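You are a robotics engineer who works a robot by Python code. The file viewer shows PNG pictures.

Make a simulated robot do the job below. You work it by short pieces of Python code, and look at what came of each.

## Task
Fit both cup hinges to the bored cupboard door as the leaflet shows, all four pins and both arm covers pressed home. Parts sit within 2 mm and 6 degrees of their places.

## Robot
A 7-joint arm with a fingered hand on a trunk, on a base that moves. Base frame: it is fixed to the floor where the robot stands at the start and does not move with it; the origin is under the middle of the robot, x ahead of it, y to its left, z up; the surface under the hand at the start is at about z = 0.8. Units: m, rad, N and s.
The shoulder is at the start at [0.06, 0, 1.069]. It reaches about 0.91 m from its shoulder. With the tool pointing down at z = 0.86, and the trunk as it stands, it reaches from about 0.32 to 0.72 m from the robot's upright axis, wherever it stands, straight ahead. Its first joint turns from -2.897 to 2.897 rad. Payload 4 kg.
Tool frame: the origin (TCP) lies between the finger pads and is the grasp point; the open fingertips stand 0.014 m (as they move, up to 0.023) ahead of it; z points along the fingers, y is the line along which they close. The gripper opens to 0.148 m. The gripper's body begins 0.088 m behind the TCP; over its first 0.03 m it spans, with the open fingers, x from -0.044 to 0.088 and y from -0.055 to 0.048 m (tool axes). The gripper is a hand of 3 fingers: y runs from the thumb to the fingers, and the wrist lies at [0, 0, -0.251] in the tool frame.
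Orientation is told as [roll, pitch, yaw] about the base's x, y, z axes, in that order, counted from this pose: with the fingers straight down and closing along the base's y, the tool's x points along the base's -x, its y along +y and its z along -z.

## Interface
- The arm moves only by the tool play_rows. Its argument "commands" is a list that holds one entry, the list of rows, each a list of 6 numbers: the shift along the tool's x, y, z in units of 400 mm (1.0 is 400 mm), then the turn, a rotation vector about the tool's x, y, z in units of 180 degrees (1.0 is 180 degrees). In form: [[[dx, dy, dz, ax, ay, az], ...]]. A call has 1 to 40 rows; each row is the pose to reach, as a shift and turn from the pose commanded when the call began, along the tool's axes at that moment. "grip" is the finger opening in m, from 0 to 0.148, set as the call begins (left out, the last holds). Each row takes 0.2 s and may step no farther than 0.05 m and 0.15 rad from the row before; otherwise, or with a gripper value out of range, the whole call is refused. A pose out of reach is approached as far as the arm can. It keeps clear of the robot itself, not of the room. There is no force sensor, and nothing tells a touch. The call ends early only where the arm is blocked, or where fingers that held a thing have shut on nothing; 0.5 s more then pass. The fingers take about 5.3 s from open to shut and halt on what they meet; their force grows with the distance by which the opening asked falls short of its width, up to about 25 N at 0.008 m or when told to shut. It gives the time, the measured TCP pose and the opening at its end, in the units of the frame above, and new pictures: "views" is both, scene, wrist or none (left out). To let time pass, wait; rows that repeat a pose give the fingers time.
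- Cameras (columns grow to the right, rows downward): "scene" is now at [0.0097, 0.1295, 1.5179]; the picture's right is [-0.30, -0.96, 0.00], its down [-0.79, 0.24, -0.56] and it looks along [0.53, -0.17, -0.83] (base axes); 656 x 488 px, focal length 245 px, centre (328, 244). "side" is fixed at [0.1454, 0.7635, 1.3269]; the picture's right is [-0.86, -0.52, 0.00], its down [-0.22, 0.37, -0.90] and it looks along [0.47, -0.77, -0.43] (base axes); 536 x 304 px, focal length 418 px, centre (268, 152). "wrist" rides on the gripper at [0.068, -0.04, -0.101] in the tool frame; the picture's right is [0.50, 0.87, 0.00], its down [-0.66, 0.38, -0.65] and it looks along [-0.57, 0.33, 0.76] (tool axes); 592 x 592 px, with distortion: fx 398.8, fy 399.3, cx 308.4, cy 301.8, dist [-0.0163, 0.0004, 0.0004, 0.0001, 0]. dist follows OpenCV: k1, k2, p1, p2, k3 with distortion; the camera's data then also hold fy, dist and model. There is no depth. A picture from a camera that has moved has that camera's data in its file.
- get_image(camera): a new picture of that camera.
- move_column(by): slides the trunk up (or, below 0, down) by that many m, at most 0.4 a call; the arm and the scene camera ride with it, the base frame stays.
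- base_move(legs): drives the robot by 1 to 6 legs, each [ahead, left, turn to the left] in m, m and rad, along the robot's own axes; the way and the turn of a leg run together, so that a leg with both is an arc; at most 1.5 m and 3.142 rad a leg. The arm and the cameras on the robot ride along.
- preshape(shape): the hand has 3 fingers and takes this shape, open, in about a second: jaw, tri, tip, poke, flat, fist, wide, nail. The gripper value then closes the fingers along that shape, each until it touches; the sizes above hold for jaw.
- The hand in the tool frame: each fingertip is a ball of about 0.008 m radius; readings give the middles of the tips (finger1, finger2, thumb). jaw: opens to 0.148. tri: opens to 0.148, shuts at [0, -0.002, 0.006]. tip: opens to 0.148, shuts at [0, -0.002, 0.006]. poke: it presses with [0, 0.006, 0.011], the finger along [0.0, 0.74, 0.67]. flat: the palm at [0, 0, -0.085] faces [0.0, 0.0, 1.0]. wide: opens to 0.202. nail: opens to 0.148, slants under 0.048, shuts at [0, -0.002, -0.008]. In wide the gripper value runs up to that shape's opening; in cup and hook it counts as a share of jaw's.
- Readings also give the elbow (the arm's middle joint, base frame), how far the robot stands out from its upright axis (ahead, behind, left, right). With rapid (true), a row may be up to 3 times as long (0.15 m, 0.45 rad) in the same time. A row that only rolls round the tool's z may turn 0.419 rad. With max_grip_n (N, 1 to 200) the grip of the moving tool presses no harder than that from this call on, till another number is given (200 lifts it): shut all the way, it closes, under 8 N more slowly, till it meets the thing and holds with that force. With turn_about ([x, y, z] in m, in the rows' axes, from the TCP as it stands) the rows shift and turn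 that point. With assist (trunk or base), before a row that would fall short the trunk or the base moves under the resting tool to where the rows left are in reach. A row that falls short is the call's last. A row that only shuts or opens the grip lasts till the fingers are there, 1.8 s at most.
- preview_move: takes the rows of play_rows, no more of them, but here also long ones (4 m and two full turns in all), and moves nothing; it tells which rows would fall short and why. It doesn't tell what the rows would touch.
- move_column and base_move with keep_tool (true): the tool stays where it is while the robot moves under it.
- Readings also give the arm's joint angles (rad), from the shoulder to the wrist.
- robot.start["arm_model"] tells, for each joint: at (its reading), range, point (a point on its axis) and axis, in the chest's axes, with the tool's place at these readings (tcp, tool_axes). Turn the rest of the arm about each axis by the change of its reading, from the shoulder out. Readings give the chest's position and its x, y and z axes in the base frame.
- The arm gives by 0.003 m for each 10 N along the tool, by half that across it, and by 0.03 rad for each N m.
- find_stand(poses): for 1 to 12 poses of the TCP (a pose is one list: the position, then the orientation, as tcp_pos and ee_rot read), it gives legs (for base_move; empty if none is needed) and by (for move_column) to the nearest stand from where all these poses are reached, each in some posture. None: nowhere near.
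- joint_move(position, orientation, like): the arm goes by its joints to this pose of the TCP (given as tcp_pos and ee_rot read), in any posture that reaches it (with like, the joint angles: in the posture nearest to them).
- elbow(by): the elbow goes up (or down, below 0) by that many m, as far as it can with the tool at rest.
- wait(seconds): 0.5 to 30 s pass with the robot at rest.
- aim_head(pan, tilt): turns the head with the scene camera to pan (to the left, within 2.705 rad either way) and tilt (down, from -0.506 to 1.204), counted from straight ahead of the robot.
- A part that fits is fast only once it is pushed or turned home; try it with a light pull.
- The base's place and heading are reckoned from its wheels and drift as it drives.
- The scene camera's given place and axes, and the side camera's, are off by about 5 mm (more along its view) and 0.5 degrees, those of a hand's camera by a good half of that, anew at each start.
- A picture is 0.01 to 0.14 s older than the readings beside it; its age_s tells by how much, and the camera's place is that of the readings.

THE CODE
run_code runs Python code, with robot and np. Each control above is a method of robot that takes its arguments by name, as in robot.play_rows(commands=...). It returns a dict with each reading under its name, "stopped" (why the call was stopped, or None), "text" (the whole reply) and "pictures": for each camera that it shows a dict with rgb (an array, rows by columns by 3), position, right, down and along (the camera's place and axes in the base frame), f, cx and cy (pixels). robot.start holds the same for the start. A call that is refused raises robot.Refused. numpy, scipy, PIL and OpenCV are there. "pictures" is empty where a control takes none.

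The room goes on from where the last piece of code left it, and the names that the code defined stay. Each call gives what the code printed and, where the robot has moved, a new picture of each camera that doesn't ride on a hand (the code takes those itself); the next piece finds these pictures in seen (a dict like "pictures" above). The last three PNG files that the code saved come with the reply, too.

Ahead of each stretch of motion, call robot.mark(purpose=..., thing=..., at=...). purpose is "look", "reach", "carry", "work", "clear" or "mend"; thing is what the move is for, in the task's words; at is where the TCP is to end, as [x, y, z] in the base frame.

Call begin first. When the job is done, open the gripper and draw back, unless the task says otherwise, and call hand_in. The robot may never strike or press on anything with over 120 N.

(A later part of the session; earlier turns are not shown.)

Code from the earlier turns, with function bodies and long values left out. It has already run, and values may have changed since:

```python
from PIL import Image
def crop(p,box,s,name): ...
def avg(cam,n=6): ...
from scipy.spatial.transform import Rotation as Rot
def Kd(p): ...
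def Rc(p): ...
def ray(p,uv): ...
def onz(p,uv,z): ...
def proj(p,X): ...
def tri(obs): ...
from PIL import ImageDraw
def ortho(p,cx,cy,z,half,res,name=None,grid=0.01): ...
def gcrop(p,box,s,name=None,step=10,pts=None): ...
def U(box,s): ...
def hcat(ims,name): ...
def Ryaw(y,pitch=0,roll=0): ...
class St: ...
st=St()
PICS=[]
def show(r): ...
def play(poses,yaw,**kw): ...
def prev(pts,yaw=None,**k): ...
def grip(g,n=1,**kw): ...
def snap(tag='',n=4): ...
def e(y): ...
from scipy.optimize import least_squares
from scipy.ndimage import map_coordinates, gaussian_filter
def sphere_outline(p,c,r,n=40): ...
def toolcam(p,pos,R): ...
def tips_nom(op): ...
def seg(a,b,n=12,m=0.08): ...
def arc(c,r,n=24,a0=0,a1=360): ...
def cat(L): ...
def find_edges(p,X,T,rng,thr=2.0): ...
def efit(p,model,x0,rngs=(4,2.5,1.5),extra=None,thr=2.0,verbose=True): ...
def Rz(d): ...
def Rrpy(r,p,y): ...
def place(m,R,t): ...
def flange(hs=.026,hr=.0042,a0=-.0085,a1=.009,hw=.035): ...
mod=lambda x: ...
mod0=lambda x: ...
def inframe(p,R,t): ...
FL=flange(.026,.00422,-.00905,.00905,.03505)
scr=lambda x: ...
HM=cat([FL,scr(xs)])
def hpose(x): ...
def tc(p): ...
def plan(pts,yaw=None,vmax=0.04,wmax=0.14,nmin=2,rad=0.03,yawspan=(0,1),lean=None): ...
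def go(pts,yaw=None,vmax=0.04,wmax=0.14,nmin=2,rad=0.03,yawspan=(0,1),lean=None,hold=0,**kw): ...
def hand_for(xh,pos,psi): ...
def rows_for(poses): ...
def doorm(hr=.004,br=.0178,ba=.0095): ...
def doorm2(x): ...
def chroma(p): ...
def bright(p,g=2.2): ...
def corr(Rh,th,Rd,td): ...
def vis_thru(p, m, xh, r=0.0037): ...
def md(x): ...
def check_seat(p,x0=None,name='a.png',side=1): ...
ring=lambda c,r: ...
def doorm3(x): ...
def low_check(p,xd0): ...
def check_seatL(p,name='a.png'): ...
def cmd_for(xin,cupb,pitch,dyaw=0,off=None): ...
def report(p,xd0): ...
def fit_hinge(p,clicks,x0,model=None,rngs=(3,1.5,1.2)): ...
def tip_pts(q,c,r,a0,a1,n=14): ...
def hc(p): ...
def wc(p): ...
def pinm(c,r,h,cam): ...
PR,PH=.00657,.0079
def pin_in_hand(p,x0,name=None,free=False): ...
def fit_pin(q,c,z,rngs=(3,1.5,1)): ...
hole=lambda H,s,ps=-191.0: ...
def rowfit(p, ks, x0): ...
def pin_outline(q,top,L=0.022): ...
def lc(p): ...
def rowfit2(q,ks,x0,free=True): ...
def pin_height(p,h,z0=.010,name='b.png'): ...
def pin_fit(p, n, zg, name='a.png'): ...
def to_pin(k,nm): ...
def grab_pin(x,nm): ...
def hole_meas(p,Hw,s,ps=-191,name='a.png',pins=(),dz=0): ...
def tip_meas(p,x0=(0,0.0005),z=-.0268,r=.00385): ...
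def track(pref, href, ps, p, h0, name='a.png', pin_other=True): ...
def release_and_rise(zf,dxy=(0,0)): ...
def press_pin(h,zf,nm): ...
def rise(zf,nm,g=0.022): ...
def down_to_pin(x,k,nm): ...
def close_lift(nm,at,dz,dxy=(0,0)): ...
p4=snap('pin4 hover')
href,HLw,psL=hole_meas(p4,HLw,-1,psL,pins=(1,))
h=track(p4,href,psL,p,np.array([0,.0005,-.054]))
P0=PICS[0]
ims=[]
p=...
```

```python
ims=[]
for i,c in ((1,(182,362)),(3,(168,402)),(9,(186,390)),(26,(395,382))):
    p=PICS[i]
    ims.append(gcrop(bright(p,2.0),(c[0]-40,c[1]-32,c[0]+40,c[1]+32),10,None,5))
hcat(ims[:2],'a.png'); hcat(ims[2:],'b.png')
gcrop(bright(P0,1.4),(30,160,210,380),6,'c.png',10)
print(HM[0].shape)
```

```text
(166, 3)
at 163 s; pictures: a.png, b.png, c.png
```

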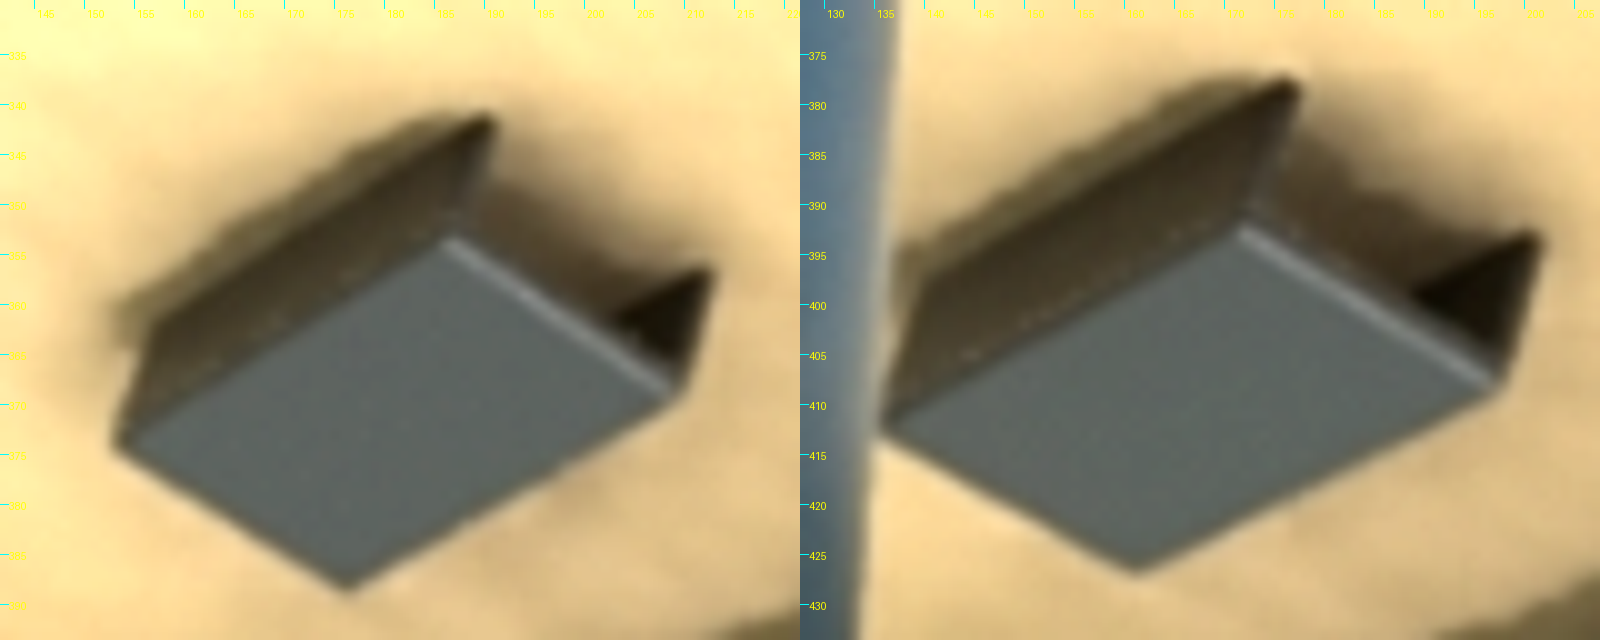

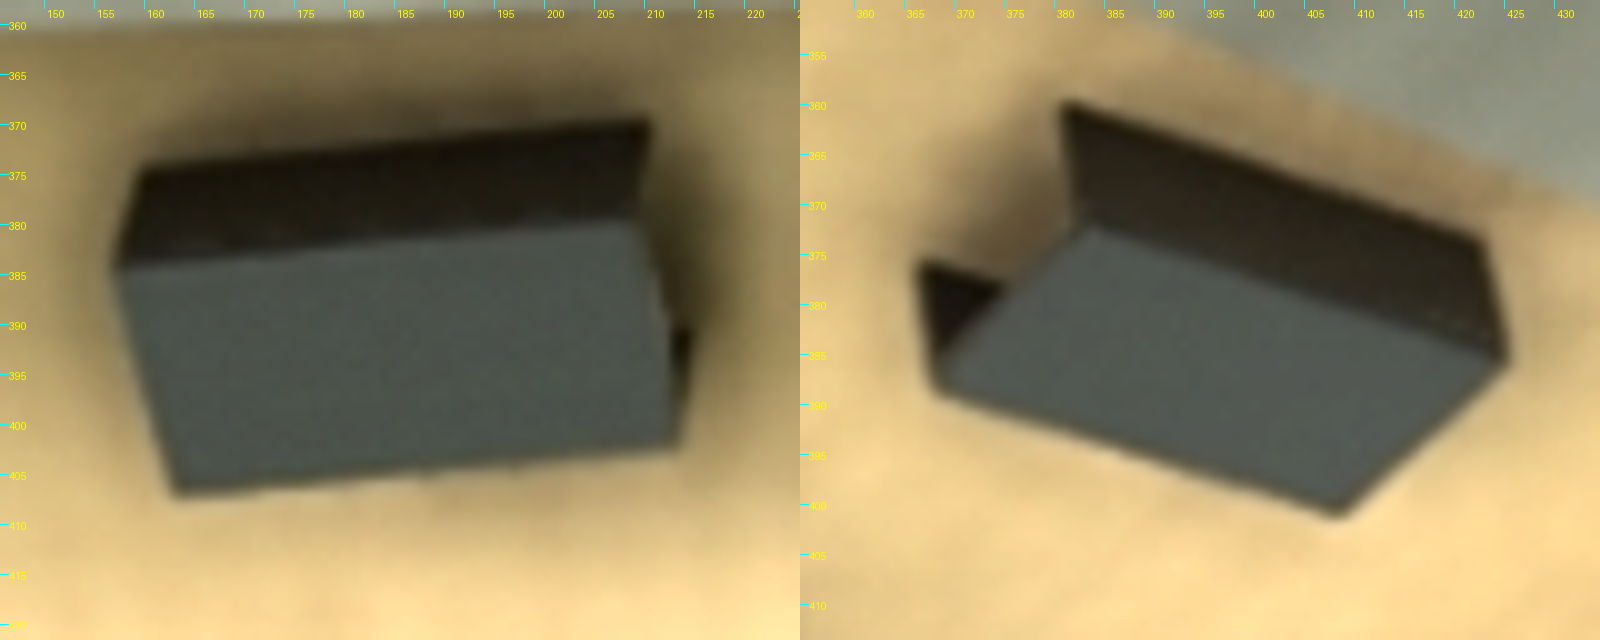

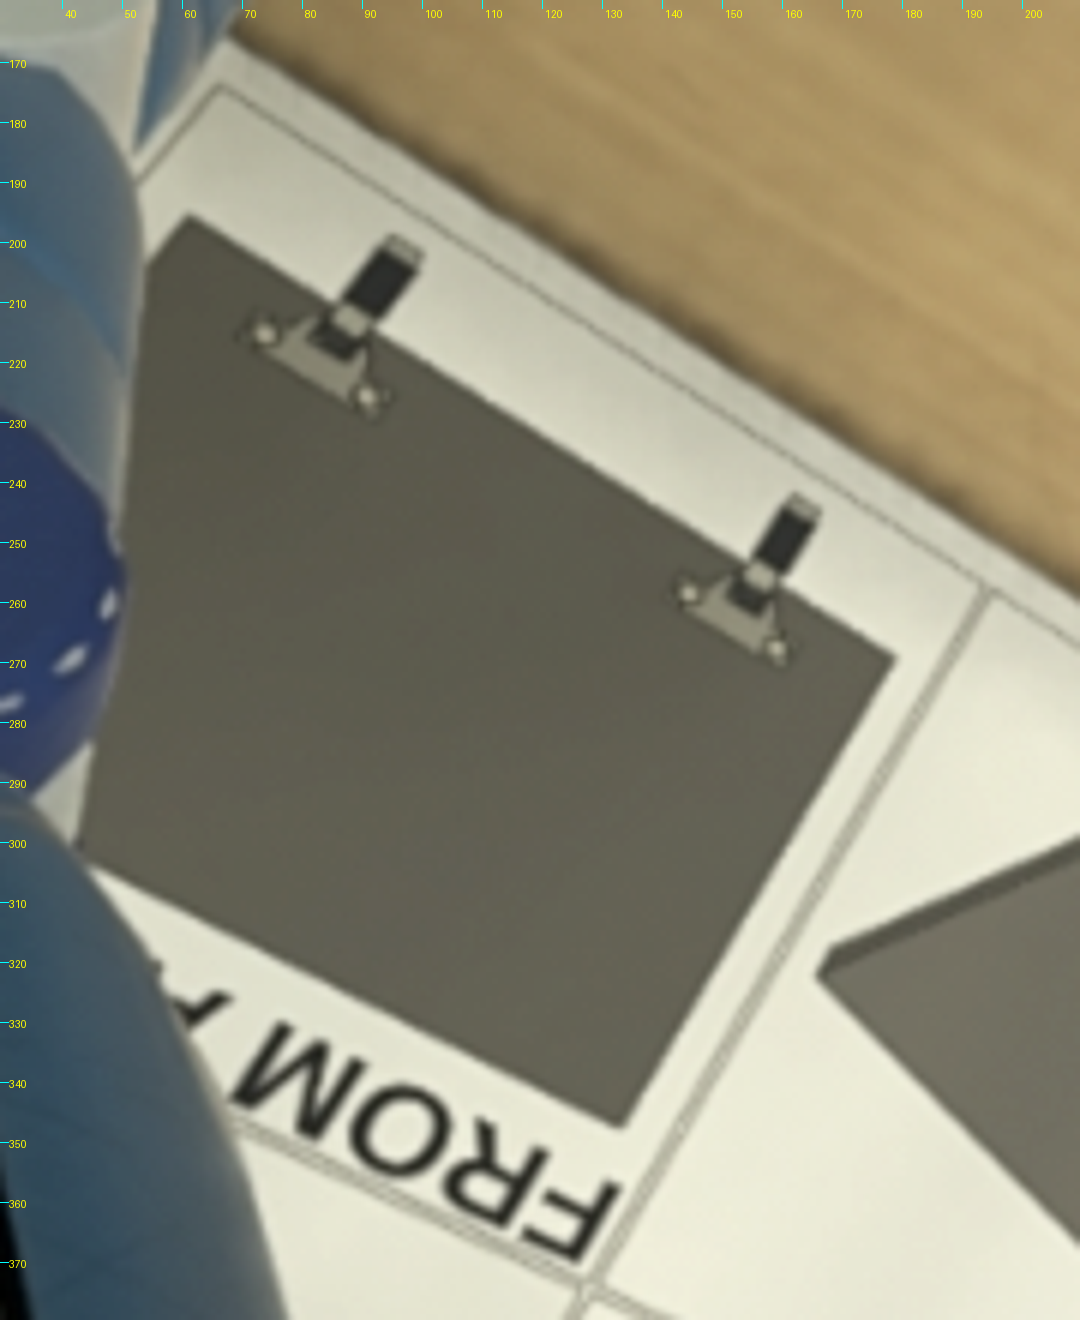

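```python
q0=toolcam(P0,np.zeros(3),np.eye(3))   # camera frame
def cU(u,v): return (30+(u+.5)/6-.5,160+(v+.5)/6-.5)
obs=[((0,-0.026-0.1143),(73.6,215.2)),((0,0.026-0.1143),(90.6,225.6)),((0,-0.026+0.1143),(144.3,258.5)),((0,0.026+0.1143),(159.0,267.6))]
def mdl(x):
    R=Rot.from_rotvec(x[:3]).as_matrix(); t=x[3:6]; a0,a1,w=x[6:9]
    return R,t,a0,a1,w
def f(x):
    R,t,a0,a1,w=mdl(x)
    X=np.array([[o[0][0],o[0][1],0] for o in obs]+[[a0,-w,0],[a0,w,0],[a1,w,0]])
    uv=np.array([o[1] for o in obs]+[cU(187,210),cU(899,657),cU(622,1132)])
    r=(proj(q0,X@R.T+t)-uv).ravel()
    def ld(A,B,u):
        a,b=proj(q0,np.array([A,B])@R.T+t); d=(b-a)/np.linalg.norm(b-a); u=np.array(u)-a; return d[0]*u[1]-d[1]*u[0]
    return np.r_[r,ld([a1,w,0],[a1,0,0],cU(90,866)),ld([a0,-w,0],[0,-w,0],cU(147,262))]
best=None
rng=np.random.default_rng(0)
for k in range(60):
    x0=np.r_[Rot.random(random_state=k).as_rotvec(),-0.5,-0.2,1.2,0.032,-0.25,0.17]
    try: s=least_squares(f,x0)
    except Exception: continue
    if s.x[5]>0 and s.x[6]>0 and (best is None or s.cost<best.cost): best=s
print(best.cost,best.x,f(best.x).round(2))
R,t,a0,a1,w=mdl(best.x)
import matplotlib; matplotlib.use('Agg'); import matplotlib.pyplot as plt
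```

```text
0.0356058275679114 [ 0.1916 -0.6497 -1.0358 -0.5876 -0.1828  1.2274  0.033  -0.2629  0.1978] [-0.01 -0.02  0.07  0.06  0.06  0.09  0.01 -0.04  0.05  0.09 -0.04 -0.08 -0.03  0.02 -0.03 -0.16]
Traceback (most recent call last):
  File "code92", line 24, in <module>
    import matplotlib; matplotlib.use('Agg'); import matplotlib.pyplot as plt
    ^^^^^^^^^^^^^^^^^
ModuleNotFoundError: No module named 'matplotlib'
at 163 s; pictures: none, as the robot has not moved
```

```python
RL,tL=R.copy(),t.copy()
g=P0['rgb'].astype(float).mean(2); gl=(g/255)**2.2
ims=[]
for bc in (-0.1143,0.1143):
    A=np.arange(-0.015,0.095,0.0001); B=np.arange(-0.04,0.04,0.0001)
    Bg,Ag=np.meshgrid(B,A,indexing='ij')
    uv=proj(q0,np.stack([Ag.ravel(),Bg.ravel()+bc,0*Ag.ravel()],1)@RL.T+tL)
    for nm,G in (('gamma',g),('lin',gl)):
        I=map_coordinates(G,[uv[:,1],uv[:,0]],order=3).reshape(Ag.shape)
        pr=I[360:440].mean(0); d=np.gradient(pr)
        from scipy.signal import find_peaks
        pk,_=find_peaks(abs(d),height=abs(d).max()*0.15)
        print(nm,bc,[(round(A[k]*1000,1),round(d[k]/abs(d).max(),2)) for k in pk])
        pb=I[:,650:800].mean(1); d=np.gradient(pb); pk,_=find_peaks(abs(d),height=abs(d).max()*0.3); print('   across',B[pk]*1000)
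    I=map_coordinates(g,[uv[:,1],uv[:,0]],order=3).reshape(Ag.shape)
    print(np.c_[A[::10]*1000,I[360:440].mean(0)[::10]].round(0).astype(int)[:,1].tolist())
    im=Image.fromarray(np.clip(I*1.7,0,255).astype(np.uint8)).convert('RGB'); d=ImageDraw.Draw(im)
    for a in range(-10,95,5): x=(a+15)*10; d.line([(x,0),(x,20)],fill=(255,0,0)); d.text((x+2,20),str(a),fill=(255,0,0)); d.line([(x,395),(x,405)],fill=(255,0,0))
    ims.append(im)
ims[0].save('a.png'); ims[1].save('b.png')
def cc(c,u,v,k): return (c[0]-40+(u-800*k+.5)/10-.5,c[1]-32+(v+.5)/10-.5)
# corners: (sx,sy,top?)
ob={1:[((-1,-1,1),cc((182,362),445,236,0)),((-1,1,1),cc((182,362),684,402,0)),((1,1,1),cc((182,362),347,598,0)),((1,-1,1),cc((182,362),107,448,0)),((-1,-1,0),cc((182,362),488,108,0)),((-1,1,0),cc((182,362),722,268,0))],
3:[((-1,-1,1),cc((168,402),1240,225,1)),((-1,1,1),cc((168,402),1506,393,1)),((1,1,1),cc((168,402),1137,581,1)),((1,-1,1),cc((168,402),872,432,1)),((-1,-1,0),cc((168,402),1290,70,1)),((-1,1,0),cc((168,402),1547,233,1))],
9:[((1,1,1),cc((186,390),110,270,0)),((-1,1,1),cc((186,390),638,217,0)),((-1,-1,1),cc((186,390),683,451,0)),((1,-1,1),cc((186,390),172,501,0)),((1,1,0),cc((186,390),138,165,0)),((-1,1,0),cc((186,390),655,117,0))],
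26:[((-1,1,1),cc((395,382),1086,222,1)),((1,1,1),cc((395,382),1514,365,1)),((1,-1,1),cc((395,382),1342,524,1)),((-1,-1,1),cc((395,382),930,396,1)),((-1,1,0),cc((395,382),1068,96,1)),((1,1,0),cc((395,382),1484,238,1)),((-1,-1,0),cc((395,382),913,263,1))]}
def f(x):
    r=[]
    for i,o in ob.items():
        q=wc(PICS[i]); c=x[:3]+(np.zeros(3) if i<9 else x[7:10] if i==9 else x[10:13])
        X=np.array([[s[0]*x[4]/2,s[1]*x[5]/2,(s[2]-1)*x[6]] for s,_ in o])@Rz(x[3]).T+c
        r+=list((proj(q,X)-np.array([u for _,u in o])).ravel())
    return np.r_[r,x[7:13]*[30,30,300,30,30,300],(x[2]-x[6]-0.80)*300]
s=least_squares(f,[.5356,.1019,.81,-12,.034,.02,.01,0,0,0,0,0,0],x_scale='jac'); print(s.x*1000,abs(s.fun).max())
```

```text
gamma -0.1143 [(np.float64(-8.1), np.float64(0.62)), (np.float64(8.5), np.float64(-0.74)), (np.float64(23.8), np.float64(0.91)), (np.float64(36.7), np.float64(-1.0)), (np.float64(72.2), np.float64(0.85)), (np.float64(77.8), np.float64(-0.18)), (np.float64(82.5), np.float64(0.73))]
   across [-9.7 11.2]
lin -0.1143 [(np.float64(-7.7), np.float64(0.5)), (np.float64(7.7), np.float64(-0.55)), (np.float64(24.6), np.float64(0.79)), (np.float64(35.9), np.float64(-0.84)), (np.float64(73.0), np.float64(0.67)), (np.float64(77.9), np.float64(-0.2)), (np.float64(82.8), np.float64(1.0))]
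   across [-10.7  12.1]
[58, 57, 55, 54, 53, 56, 62, 70, 79, 85, 88, 90, 90, 90, 90, 90, 90, 90, 90, 90, 88, 84, 77, 67, 57, 48, 41, 37, 36, 37, 38, 39, 39, 39, 39, 40, 43, 50, 61, 74, 86, 95, 101, 104, 105, 105, 104, 104, 103, 98, 90, 77, 64, 50, 40, 34, 31, 30, 31, 32, 32, 33, 33, 33, 33, 32, 32, 32, 33, 33, 32, 32, 33, 33, 33, 33, 32, 32, 32, 32, 31, 30, 30, 31, 35, 41, 50, 62, 73, 84, 91, 93, 93, 91, 89, 90, 95, 104, 114, 123, 129, 133, 134, 133, 133, 132, 132, 131, 129, 125]
gamma 0.1143 [(np.float64(-7.7), np.float64(0.62)), (np.float64(8.3), np.float64(-0.8)), (np.float64(23.7), np.float64(0.79)), (np.float64(36.9), np.float64(-1.0)), (np.float64(71.9), np.float64(0.77)), (np.float64(82.5), np.float64(0.74))]
   across [-10.3  10.4]
lin 0.1143 [(np.float64(-7.4), np.float64(0.52)), (np.float64(7.6), np.float64(-0.59)), (np.float64(24.8), np.float64(0.7)), (np.float64(36.0), np.float64(-0.84)), (np.float64(72.8), np.float64(0.58)), (np.float64(82.8), np.float64(1.0))]
   across [-11.5  11.6]
[63, 62, 61, 60, 59, 61, 67, 75, 84, 91, 96, 98, 98, 98, 98, 98, 98, 98, 98, 98, 96, 91, 82, 71, 60, 50, 43, 39, 38, 39, 41, 42, 42, 42, 43, 45, 50, 58, 69, 80, 91, 100, 107, 112, 114, 115, 115, 114, 112, 107, 98, 86, 72, 58, 46, 38, 34, 32, 33, 34, 34, 35, 35, 35, 35, 35, 35, 36, 36, 36, 35, 35, 35, 35, 35, 35, 35, 35, 34, 34, 33, 33, 34, 36, 40, 48, 57, 68, 79, 89, 95, 97, 97, 95, 95, 97, 103, 112, 123, 132, 139, 143, 144, 144, 144, 143, 142, 141, 138, 134]
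[  524.021    100.0311   819.8545 -8467.5258    14.63      19.7579    14.4506    -5.2141   -27.888    -64.1509   -12.4495    43.4629    29.6313] 35.9801355830846
at 163 s; pictures: a.png, b.png
```

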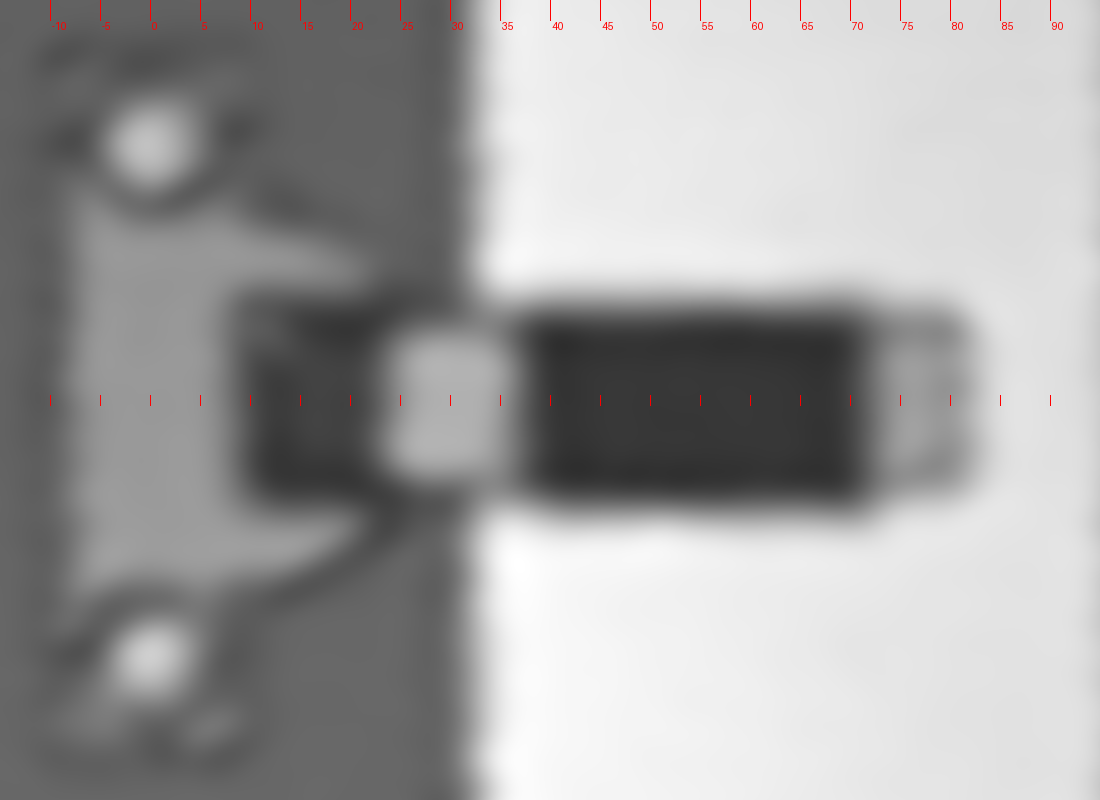

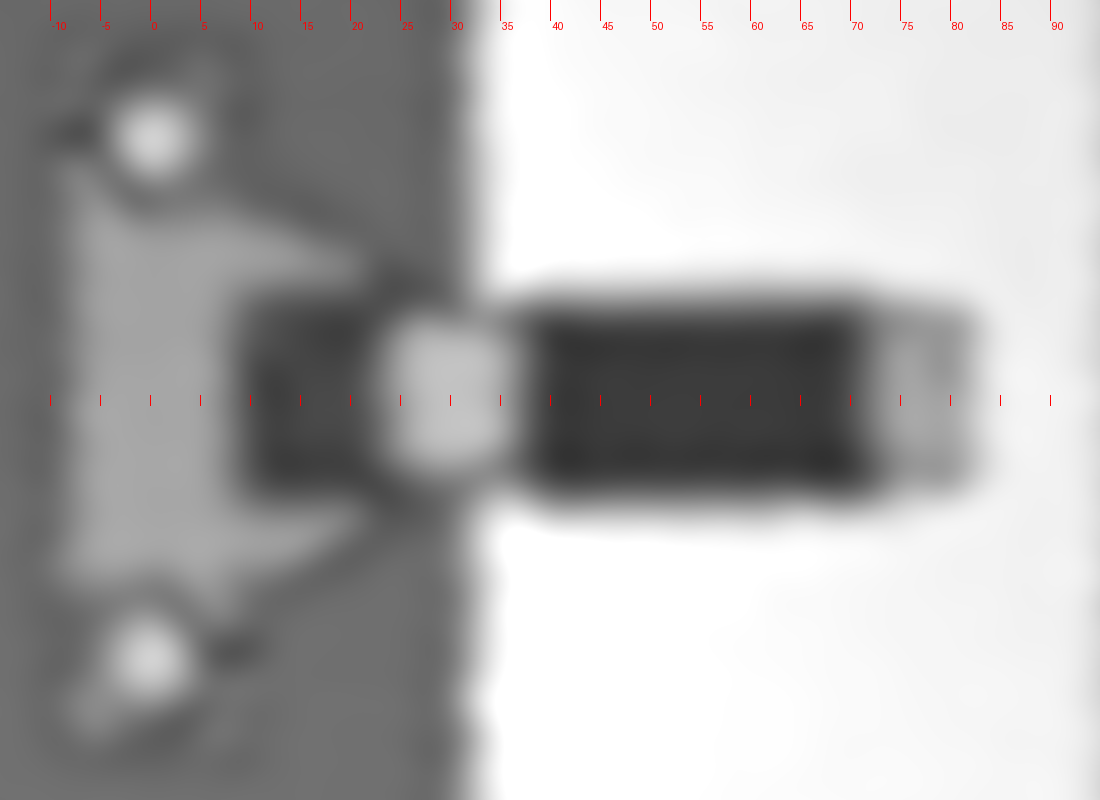

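```python
ob[9]=[((-s_[0],s_[1],s_[2]),u) for s_,u in ob[9]]
s=least_squares(f,[.5356,.1019,.81,-12,.034,.02,.01,0,0,0,0,0,0],x_scale='jac'); print(s.x*1000,abs(s.fun).max())
xc=s.x
print('FL',FL[0].min(0),FL[0].max(0),'PR',PR)
for i in range(20,len(PICS)):
    q=wc(PICS[i]); X=np.array([0.54,0.103,0.805]); u=proj(q,X)[0]; z=((X-q['position'])@Rc(q))[2]
    X2=np.array([0.29,-0.338,0.805]); u2=proj(q,X2)[0]; z2=((X2-q['position'])@Rc(q))[2]
    print(i,PICS[i]['tag'],u.round() if z>0 and (abs(u-296)<290).all() else '-',u2.round() if z2>0 and (abs(u2-296)<290).all() else '-')
```

```text
[  546.284    108.041    804.8857 -6245.6696    36.6097    21.6239    11.8094    -8.7661     2.8235    -0.5296    -1.4714   -11.0704     1.5638] 2.0771225631405543
FL [-0.0091 -0.035   0.    ] [0.0091 0.035  0.    ] PR 0.00657
20 h2 released - -
21 after base 2 [424. 224.] [ 31. 484.]
22 pin1 above [487.  18.] -
23 pin1 pre - -
24 pin1 gripped [520.   9.] -
25 pin1 half [507.   6.] -
26 pin1 hover [394. 380.] [ 60. 541.]
27 pin1 low [396. 394.] [ 58. 551.]
28 pin1 started [399. 408.] [ 54. 561.]
29 pin1 pushed [401. 416.] [ 51. 568.]
30 pin1 pushed2 [402. 423.] [ 48. 573.]
31 pin1 free [398. 401.] [ 57. 555.]
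32 pin1 pressed [403. 424.] [ 48. 575.]
33 pin1 pressed2 [404. 429.] [ 47. 579.]
34 pin1 after [393. 373.] [ 65. 535.]
35 second pin above - -
36 second pin gripped - -
37 pin2 half - -
38 pin2 hover [354. 418.] [ 56. 555.]
39 pin2 low [356. 433.] [ 53. 564.]
40 pin2 started [357. 443.] [ 49. 573.]
41 pin2 pushed [357. 452.] [ 47. 578.]
42 pin2 free [356. 432.] [ 53. 564.]
43 second pin after [354. 408.] [ 60. 547.]
44 third pin above - -
45 third pin pre - -
46 third pin gripped - -
47 third pin half - -
48 pin3 back - -
49 pin3 back2 - -
50 pin3 back3 - -
51 third pin gripped - -
52 third pin half - -
53 pin3 hover [260. 500.] -
54 pin3 low [261. 511.] -
55 pin3 started [260. 520.] -
56 pin3 pushed [259. 530.] -
57 pin3 free [260. 511.] -
58 third pin after [262. 491.] [ 46. 579.]
59 pin4 above - -
60 pin4 pre - -
61 fourth pin gripped - -
62 fourth pin half - -
63 pin4 hover [241. 517.] -
64 pin4 low [242. 529.] -
65 pin4 started [241. 536.] -
66 pin4 set [241. 528.] -
67 fourth pin after [243. 508.] [ 43. 586.]
at 163 s; pictures: none, as the robot has not moved
```

```python
ims=[]
for i in (21,26,34,43):
    q=wc(PICS[i]); c=proj(q,[0.29,-0.338,0.805])[0].astype(int)
    ims.append(gcrop(bright(PICS[i],2.0),(max(0,c[0]-40),c[1]-40,max(0,c[0]-40)+80,c[1]+40),5,None,10))
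hcat(ims,'a.png')
ims=[]
for i in (21,34,43,67):
    q=wc(PICS[i]); ims.append(ortho(bright(q,2),0.543,0.10,0.8115,0.04,0.0002))
hcat(ims,'b.png')
S2=avg('scene',8); D2=avg('side',8)
hcat([gcrop(bright(S2,1.6),(446,241,486,281),18,None,5),gcrop(bright(D2,1.6),(413,145,453,185),18,None,5)],'c.png')
```

```text
at 163 s; pictures: a.png, b.png, c.png
```

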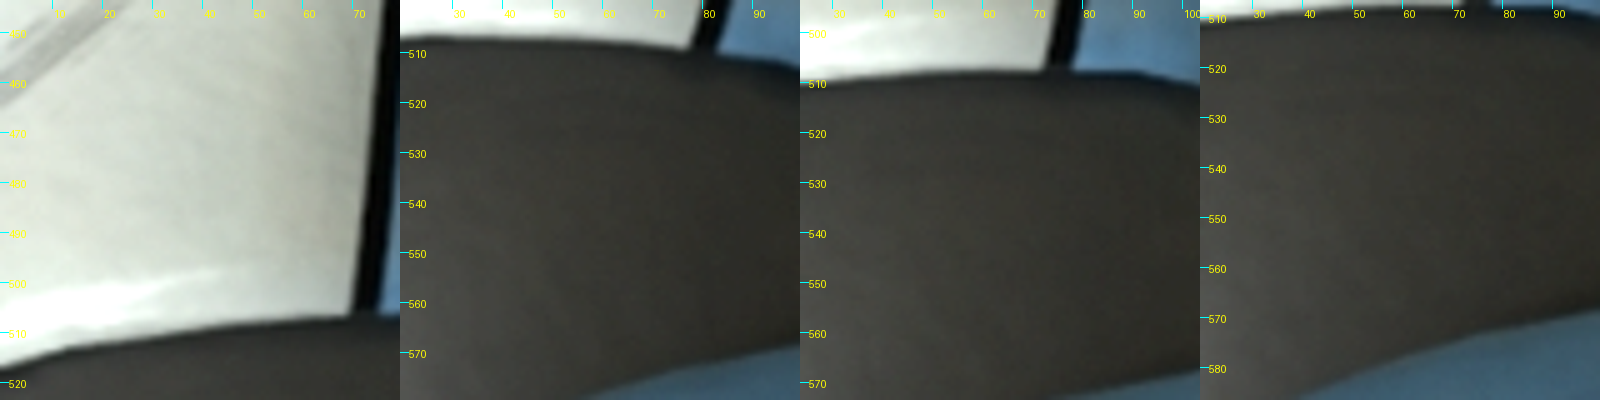

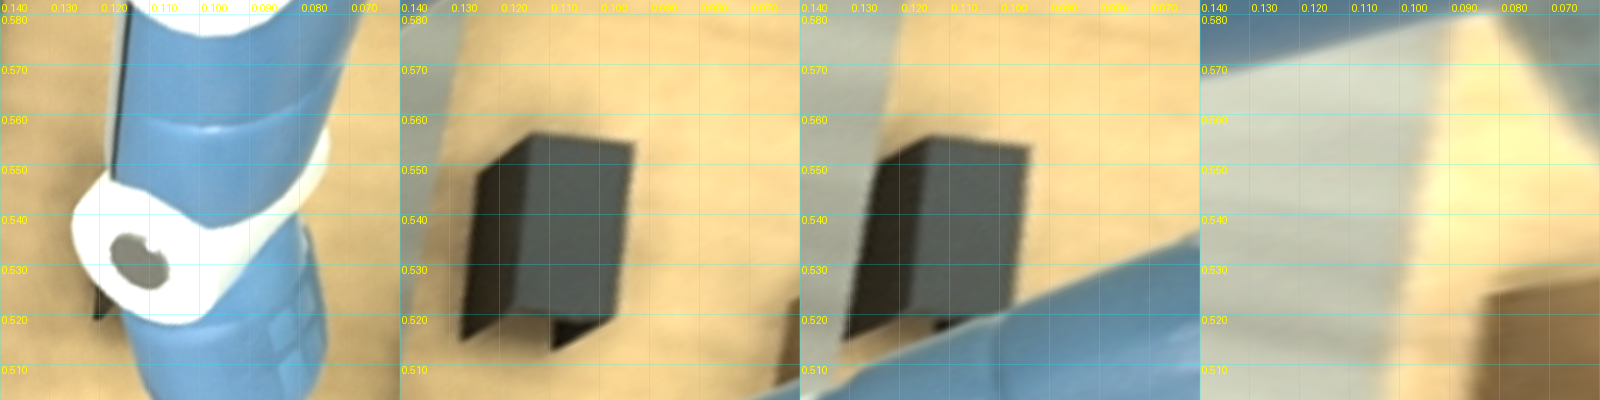

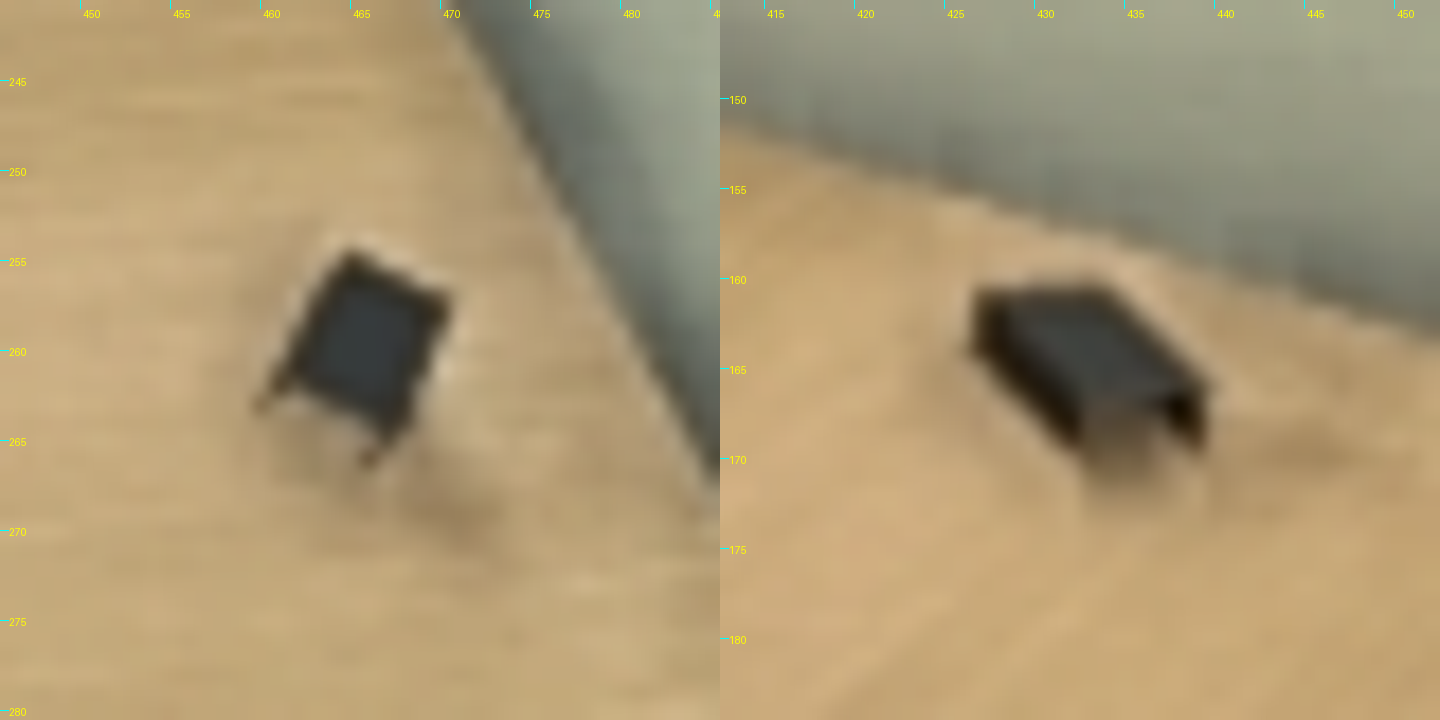

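```python
def sU(u,v): return (446+(u+.5)/18-.5,241+(v+.5)/18-.5)
def dU(u,v): return (413+(u-720+.5)/18-.5,145+(v+.5)/18-.5)
for nm,pp,fn,cs in (('scene',S2,sU,[(345,245),(458,297),(410,440),(290,392)]),('side',D2,dU,[(975,287),(1112,283),(1218,388),(1078,402)])):
    X=np.array([onz(pp,fn(*c),0.8115) for c in cs]); d=(X[0]+X[1]-X[2]-X[3])/2
    print(nm,X.round(4).tolist(),X.mean(0),np.linalg.norm(d),np.degrees(np.arctan2(d[1],d[0])))
print('cover1 in scene',proj(S2,[0.5378,0.105,0.8115]))
ortho(S2,0.45,-0.02,0.80,0.5,0.001,'a.png',0.05)
hcat([ortho(bright(wc(PICS[34]),1.6),0.54,0.09,0.80,0.09,0.00025),ortho(bright(wc(PICS[1]),1.6),0.54,0.09,0.80,0.09,0.00025)],'b.png')
hcat([gcrop(bright(PICS[34],1.4),(0,0,592,592),1.3,None,40),gcrop(bright(PICS[1],1.4),(0,0,592,592),1.3,None,40)],'c.png')
```

```text
scene [[0.3059, -0.3419, 0.8115], [0.2899, -0.3552, 0.8115], [0.2664, -0.3284, 0.8115], [0.2816, -0.3134, 0.8115]] [ 0.2859 -0.3347  0.8115] 0.03657864608271772 -49.185481234143
side [[0.303, -0.3389, 0.8115], [0.2854, -0.3512, 0.8115], [0.2647, -0.3231, 0.8115], [0.2815, -0.3077, 0.8115]] [ 0.2837 -0.3302  0.8115] 0.036419657810036574 -54.47680242643801
cover1 in scene [[318.6936 233.0341]]
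at 163 s; pictures: a.png, b.png, c.png
```

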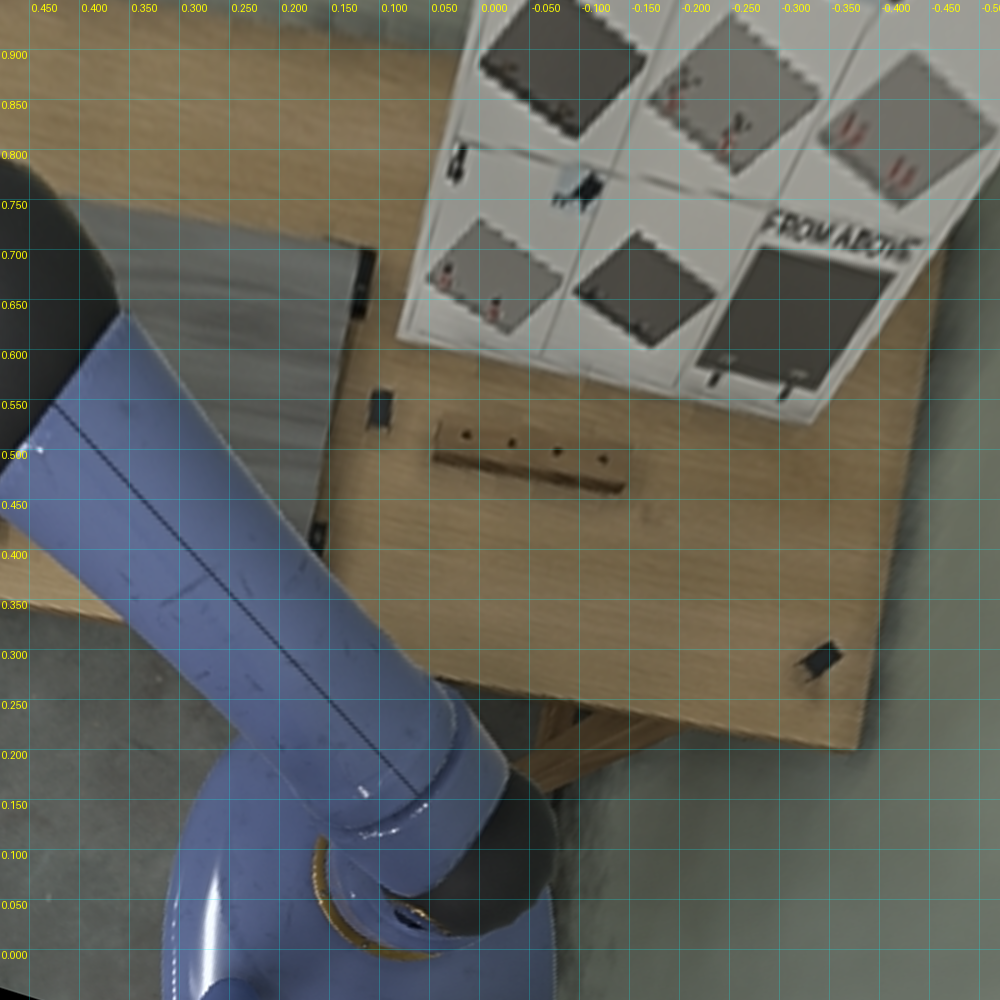

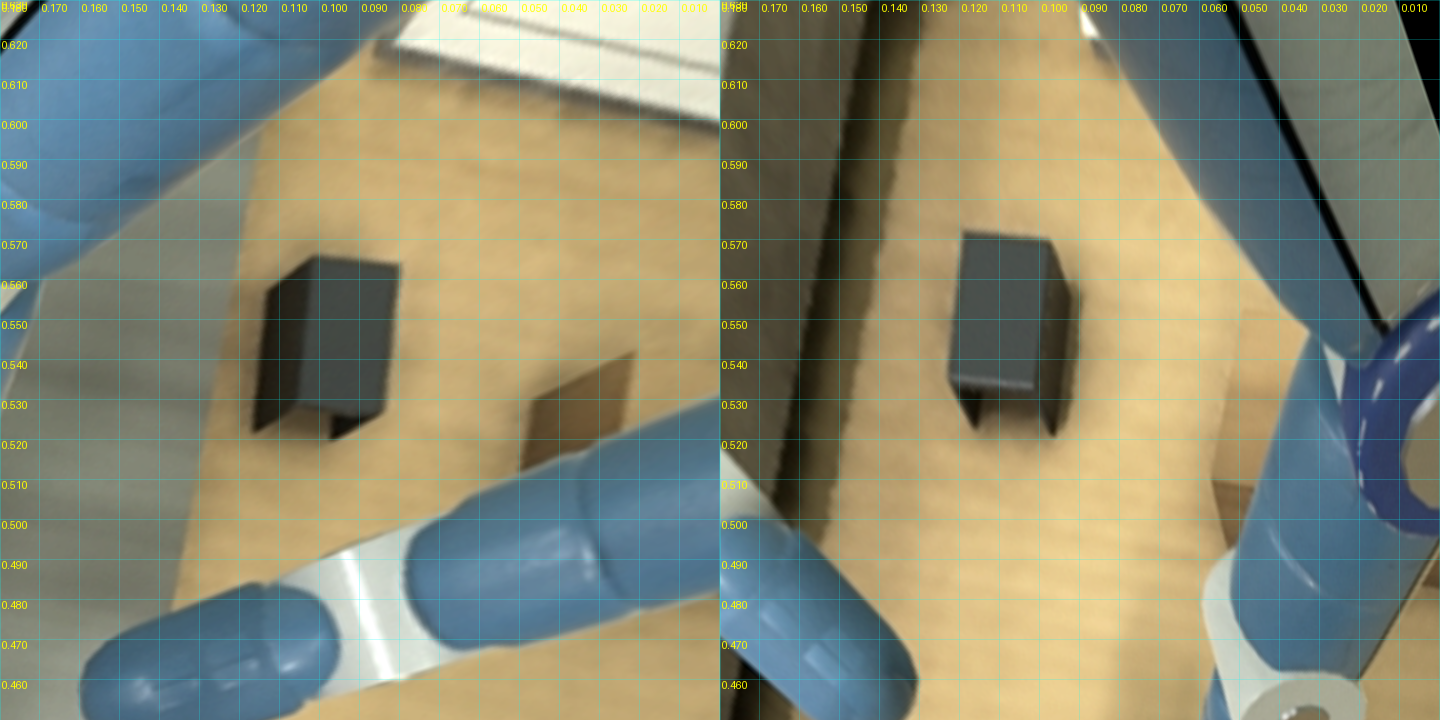

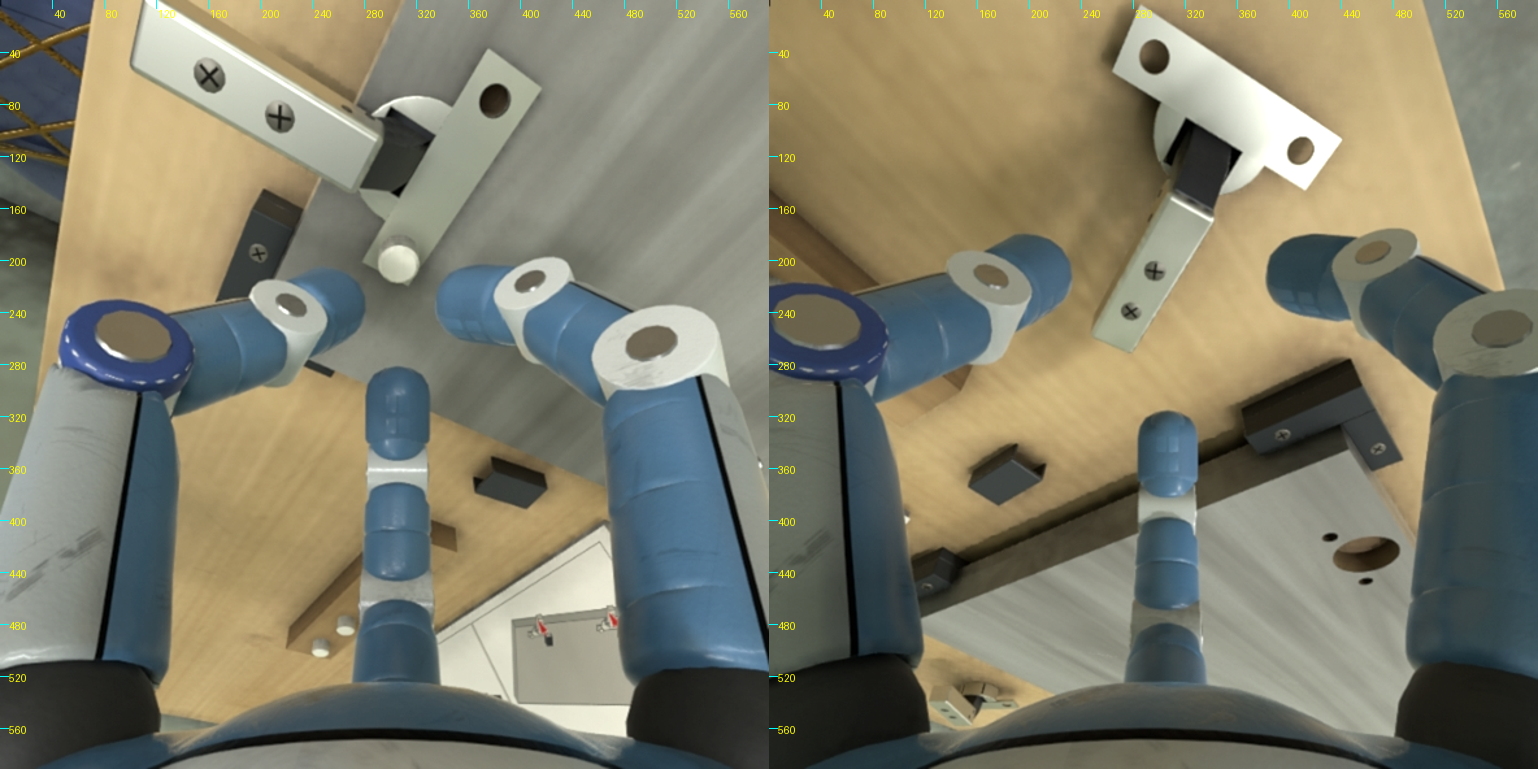

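```python
def joint(p,u1,u2):
    q=hc(p)
    def f(x):
        A=x[0]*e(150)+x[2]*e(240)+[0,0,x[1]]; B=x[0]*e(30)+x[2]*e(300)*0+[0,0,x[1]]
        return (proj(q,A)[0]-u1)
    return f
print('cam in hand',hc(PICS[34])['position'])
for i in (34,1,67):
    p=PICS[i]; q=hc(p); r=p['r']; print(i,[k for k in r.keys()][:30] if i==34 else '', r.get('opening',r.get('gripper')))
    rr=0.019 if i==34 else 0.038 if i==1 else 0.023
    print([proj(q,rr*e(a)+[0,0,-.006])[0].round() for a in (150,30,270)])
```

```text
cam in hand [-0.0668 -0.0375  0.1028]
34 ['stopped', 'text', 't', 'tcp_pos', 'ee_rot', 'opening', 'shape', 'fingertips', 'joint angles', 'elbow', "joints allow a turn about the tool's z of", 'trunk travel left (down, up)', 'robot x, y, heading', 'stands out', 'chest position', 'chest axes', 'head pan, tilt', 'pictures'] 0.0218
[array([358., 237.]), array([306., 305.]), array([254., 237.])]
1  0.0543
[array([415., 210.]), array([306., 341.]), array([197., 210.])]
67  0.0294
[array([369., 232.]), array([306., 313.]), array([242., 232.])]
at 163 s; pictures: none, as the robot has not moved
```

```python
def jt(p,u,ang,side,off):
    o,v=ray(hc(p),u); n=e(side); t=(off-o@n)/(v@n); X=o+t*v; return round(X@e(ang)*1000,1),round(X[2]*1000,1),round(t,3)
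for off in (0.008,0.0095):
    print(off,'op22 distal',jt(PICS[34],(407,216),150,240,off),'middle',jt(PICS[34],(501,263),150,240,off+.0015),'| op54 distal',jt(PICS[1],(465,194),150,240,off),'middle',jt(PICS[1],(564,253),150,240,off+.0015))
gcrop(bright(S2,1.5),(300,0,656,488),2.5,'a.png',20)
gcrop(bright(D2,1.3),(180,0,536,304),3,'b.png',20)
print(st.last['text'])
```

```text
0.008 op22 distal (np.float64(35.7), np.float64(8.2), np.float64(0.111)) middle (np.float64(48.9), np.float64(40.7), np.float64(0.084)) | op54 distal (np.float64(50.6), np.float64(10.5), np.float64(0.11)) middle (np.float64(58.5), np.float64(44.4), np.float64(0.083))
0.0095 op22 distal (np.float64(35.8), np.float64(10.7), np.float64(0.108)) middle (np.float64(48.6), np.float64(42.3), np.float64(0.082)) | op54 distal (np.float64(50.3), np.float64(12.9), np.float64(0.107)) middle (np.float64(58.0), np.float64(45.9), np.float64(0.081))
t: 163.1
tcp_pos: [0.4783, 0.5103, 0.8899]
ee_rot: [0.0, -0.003, -1.758]
opening: 0.0294
shape: jaw
fingertips: [[0.0213, 0.0127, 0.0057], [-0.0208, 0.0121, 0.0061], [-0.0005, -0.023, 0.0056]]
joint angles: [-0.993, 0.855, -0.337, 1.253, 0.283, 1.082, 0.815]
elbow: [0.2376, 0.3234, 1.2644]
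joints allow a turn about the tool's z of: [2.443, -4.363]
trunk travel left (down, up): [-0.504, 0.086]
robot x, y, heading: [0.0166, 0.0988, -0.005]
stands out: [0.513, 0.311, 0.512, 0.301]
chest position: [0.0168, 0.0998, 1.0677]
chest axes: [[1.0, -0.0017, 0.0], [0.0017, 1.0, -0.0001], [0.0, 0.0001, 1.0]]
head pan, tilt: [-0.3, 0.977]
at 163 s; pictures: a.png, b.png
```

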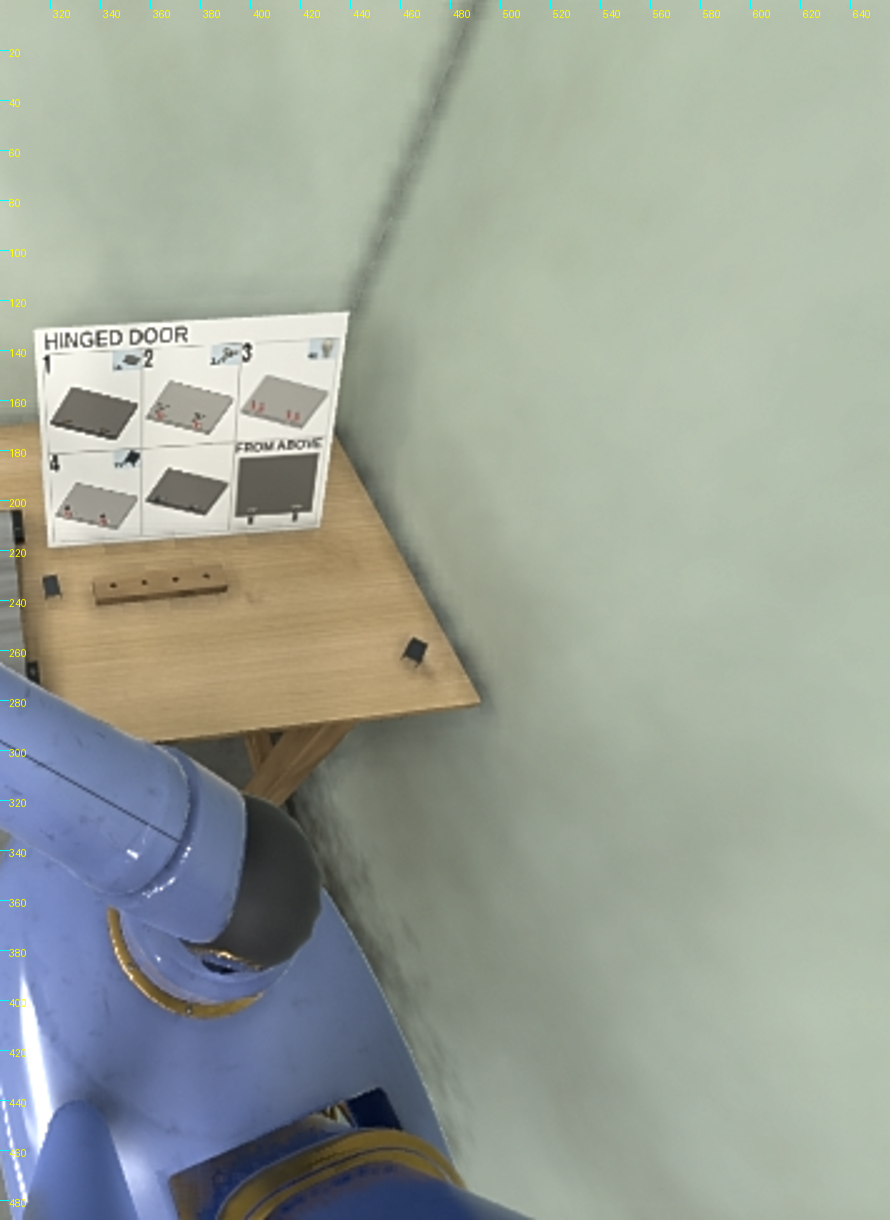

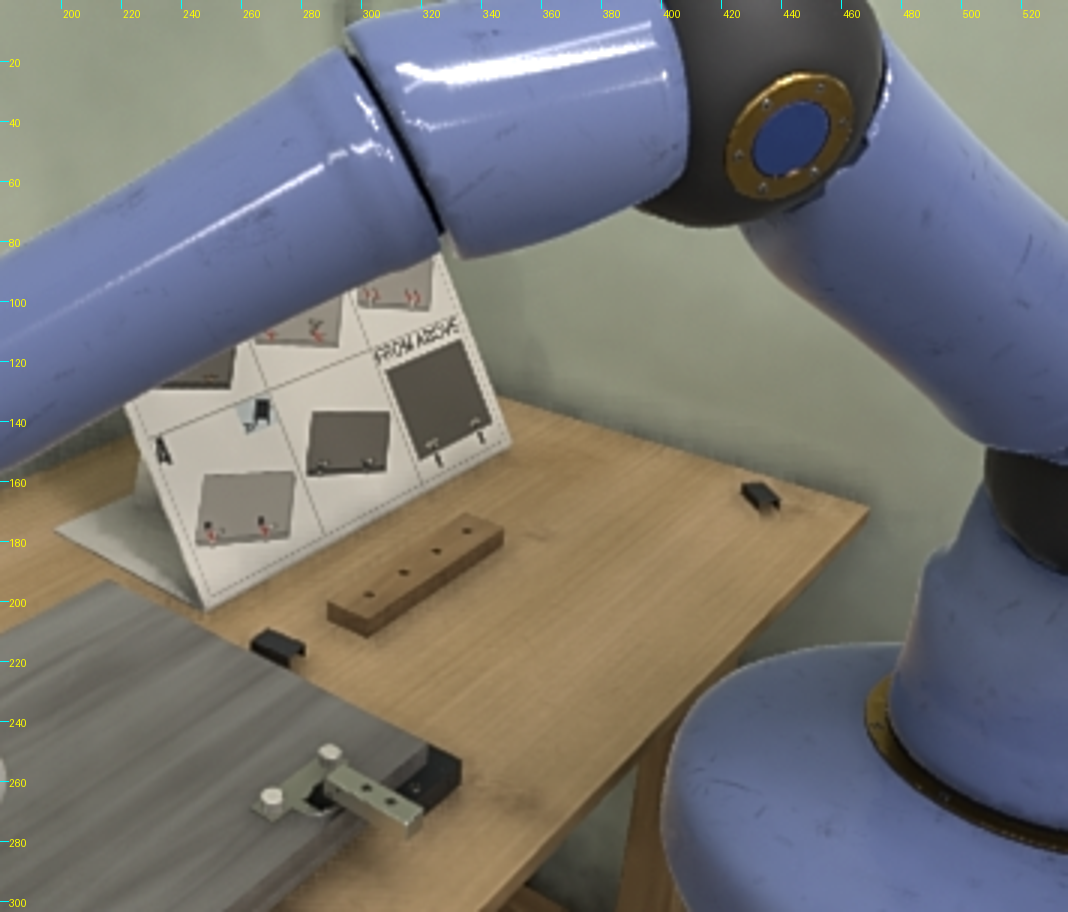

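```python
C1=np.array([0.5385,0.1052,0.8115]); y1=-6.0
g1=C1+Rz(y1)@[0,0.0057,0]; g1[2]=0.8185
robot.mark(purpose='reach',thing='first arm cover',at=g1.tolist())
pts=[[0.485,0.48,0.915],[g1[0],g1[1],0.905],[g1[0],g1[1],0.852]]
r=prev(pts,y1,rad=0.04,yawspan=(0.03,0.9))
if 'short' not in r['text']:
    go(pts,y1,rad=0.04,yawspan=(0.03,0.9),grip=0.042)
    p=snap('cover1 above'); gcrop(bright(p,1.5),(0,0,592,592),2,'a.png',40)
    ortho(bright(wc(p),1.8),0.54,0.11,0.8115,0.05,0.0001,'b.png')
```

```text
16 every row is in reach
fingertips at the last pose, as now bent (base frame): [[0.519, 0.123, 0.846], [0.56, 0.119, 0.846], [0.536, 0.086, 0.846]]
t 166.6 stopped None 
 cmd [0.5391 0.1109 0.852 ] -6.0 tcp [0.5379, 0.1096, 0.8512] d(mm) [-1.2 -1.3 -0.8] rot [ 0.06  0.17 -6.02] open 0.0402 
 tips [[0.0247, 0.0145, 0.0069], [-0.0251, 0.0145, 0.0065], [-0.0004, -0.0301, 0.0067]] 
 q [-0.052, 0.611, -0.035, 1.822, 0.033, 0.712, -1.466] elbow [0.2994, 0.1089, 1.3205] chest [0.0168, 0.0997, 1.0679]
pic 68 cam in cmd tool [ 0.0703 -0.0404 -0.1007] rot [-0.0004  0.0039  0.003 ]
at 167 s; pictures: scene, side, a.png, b.png
```

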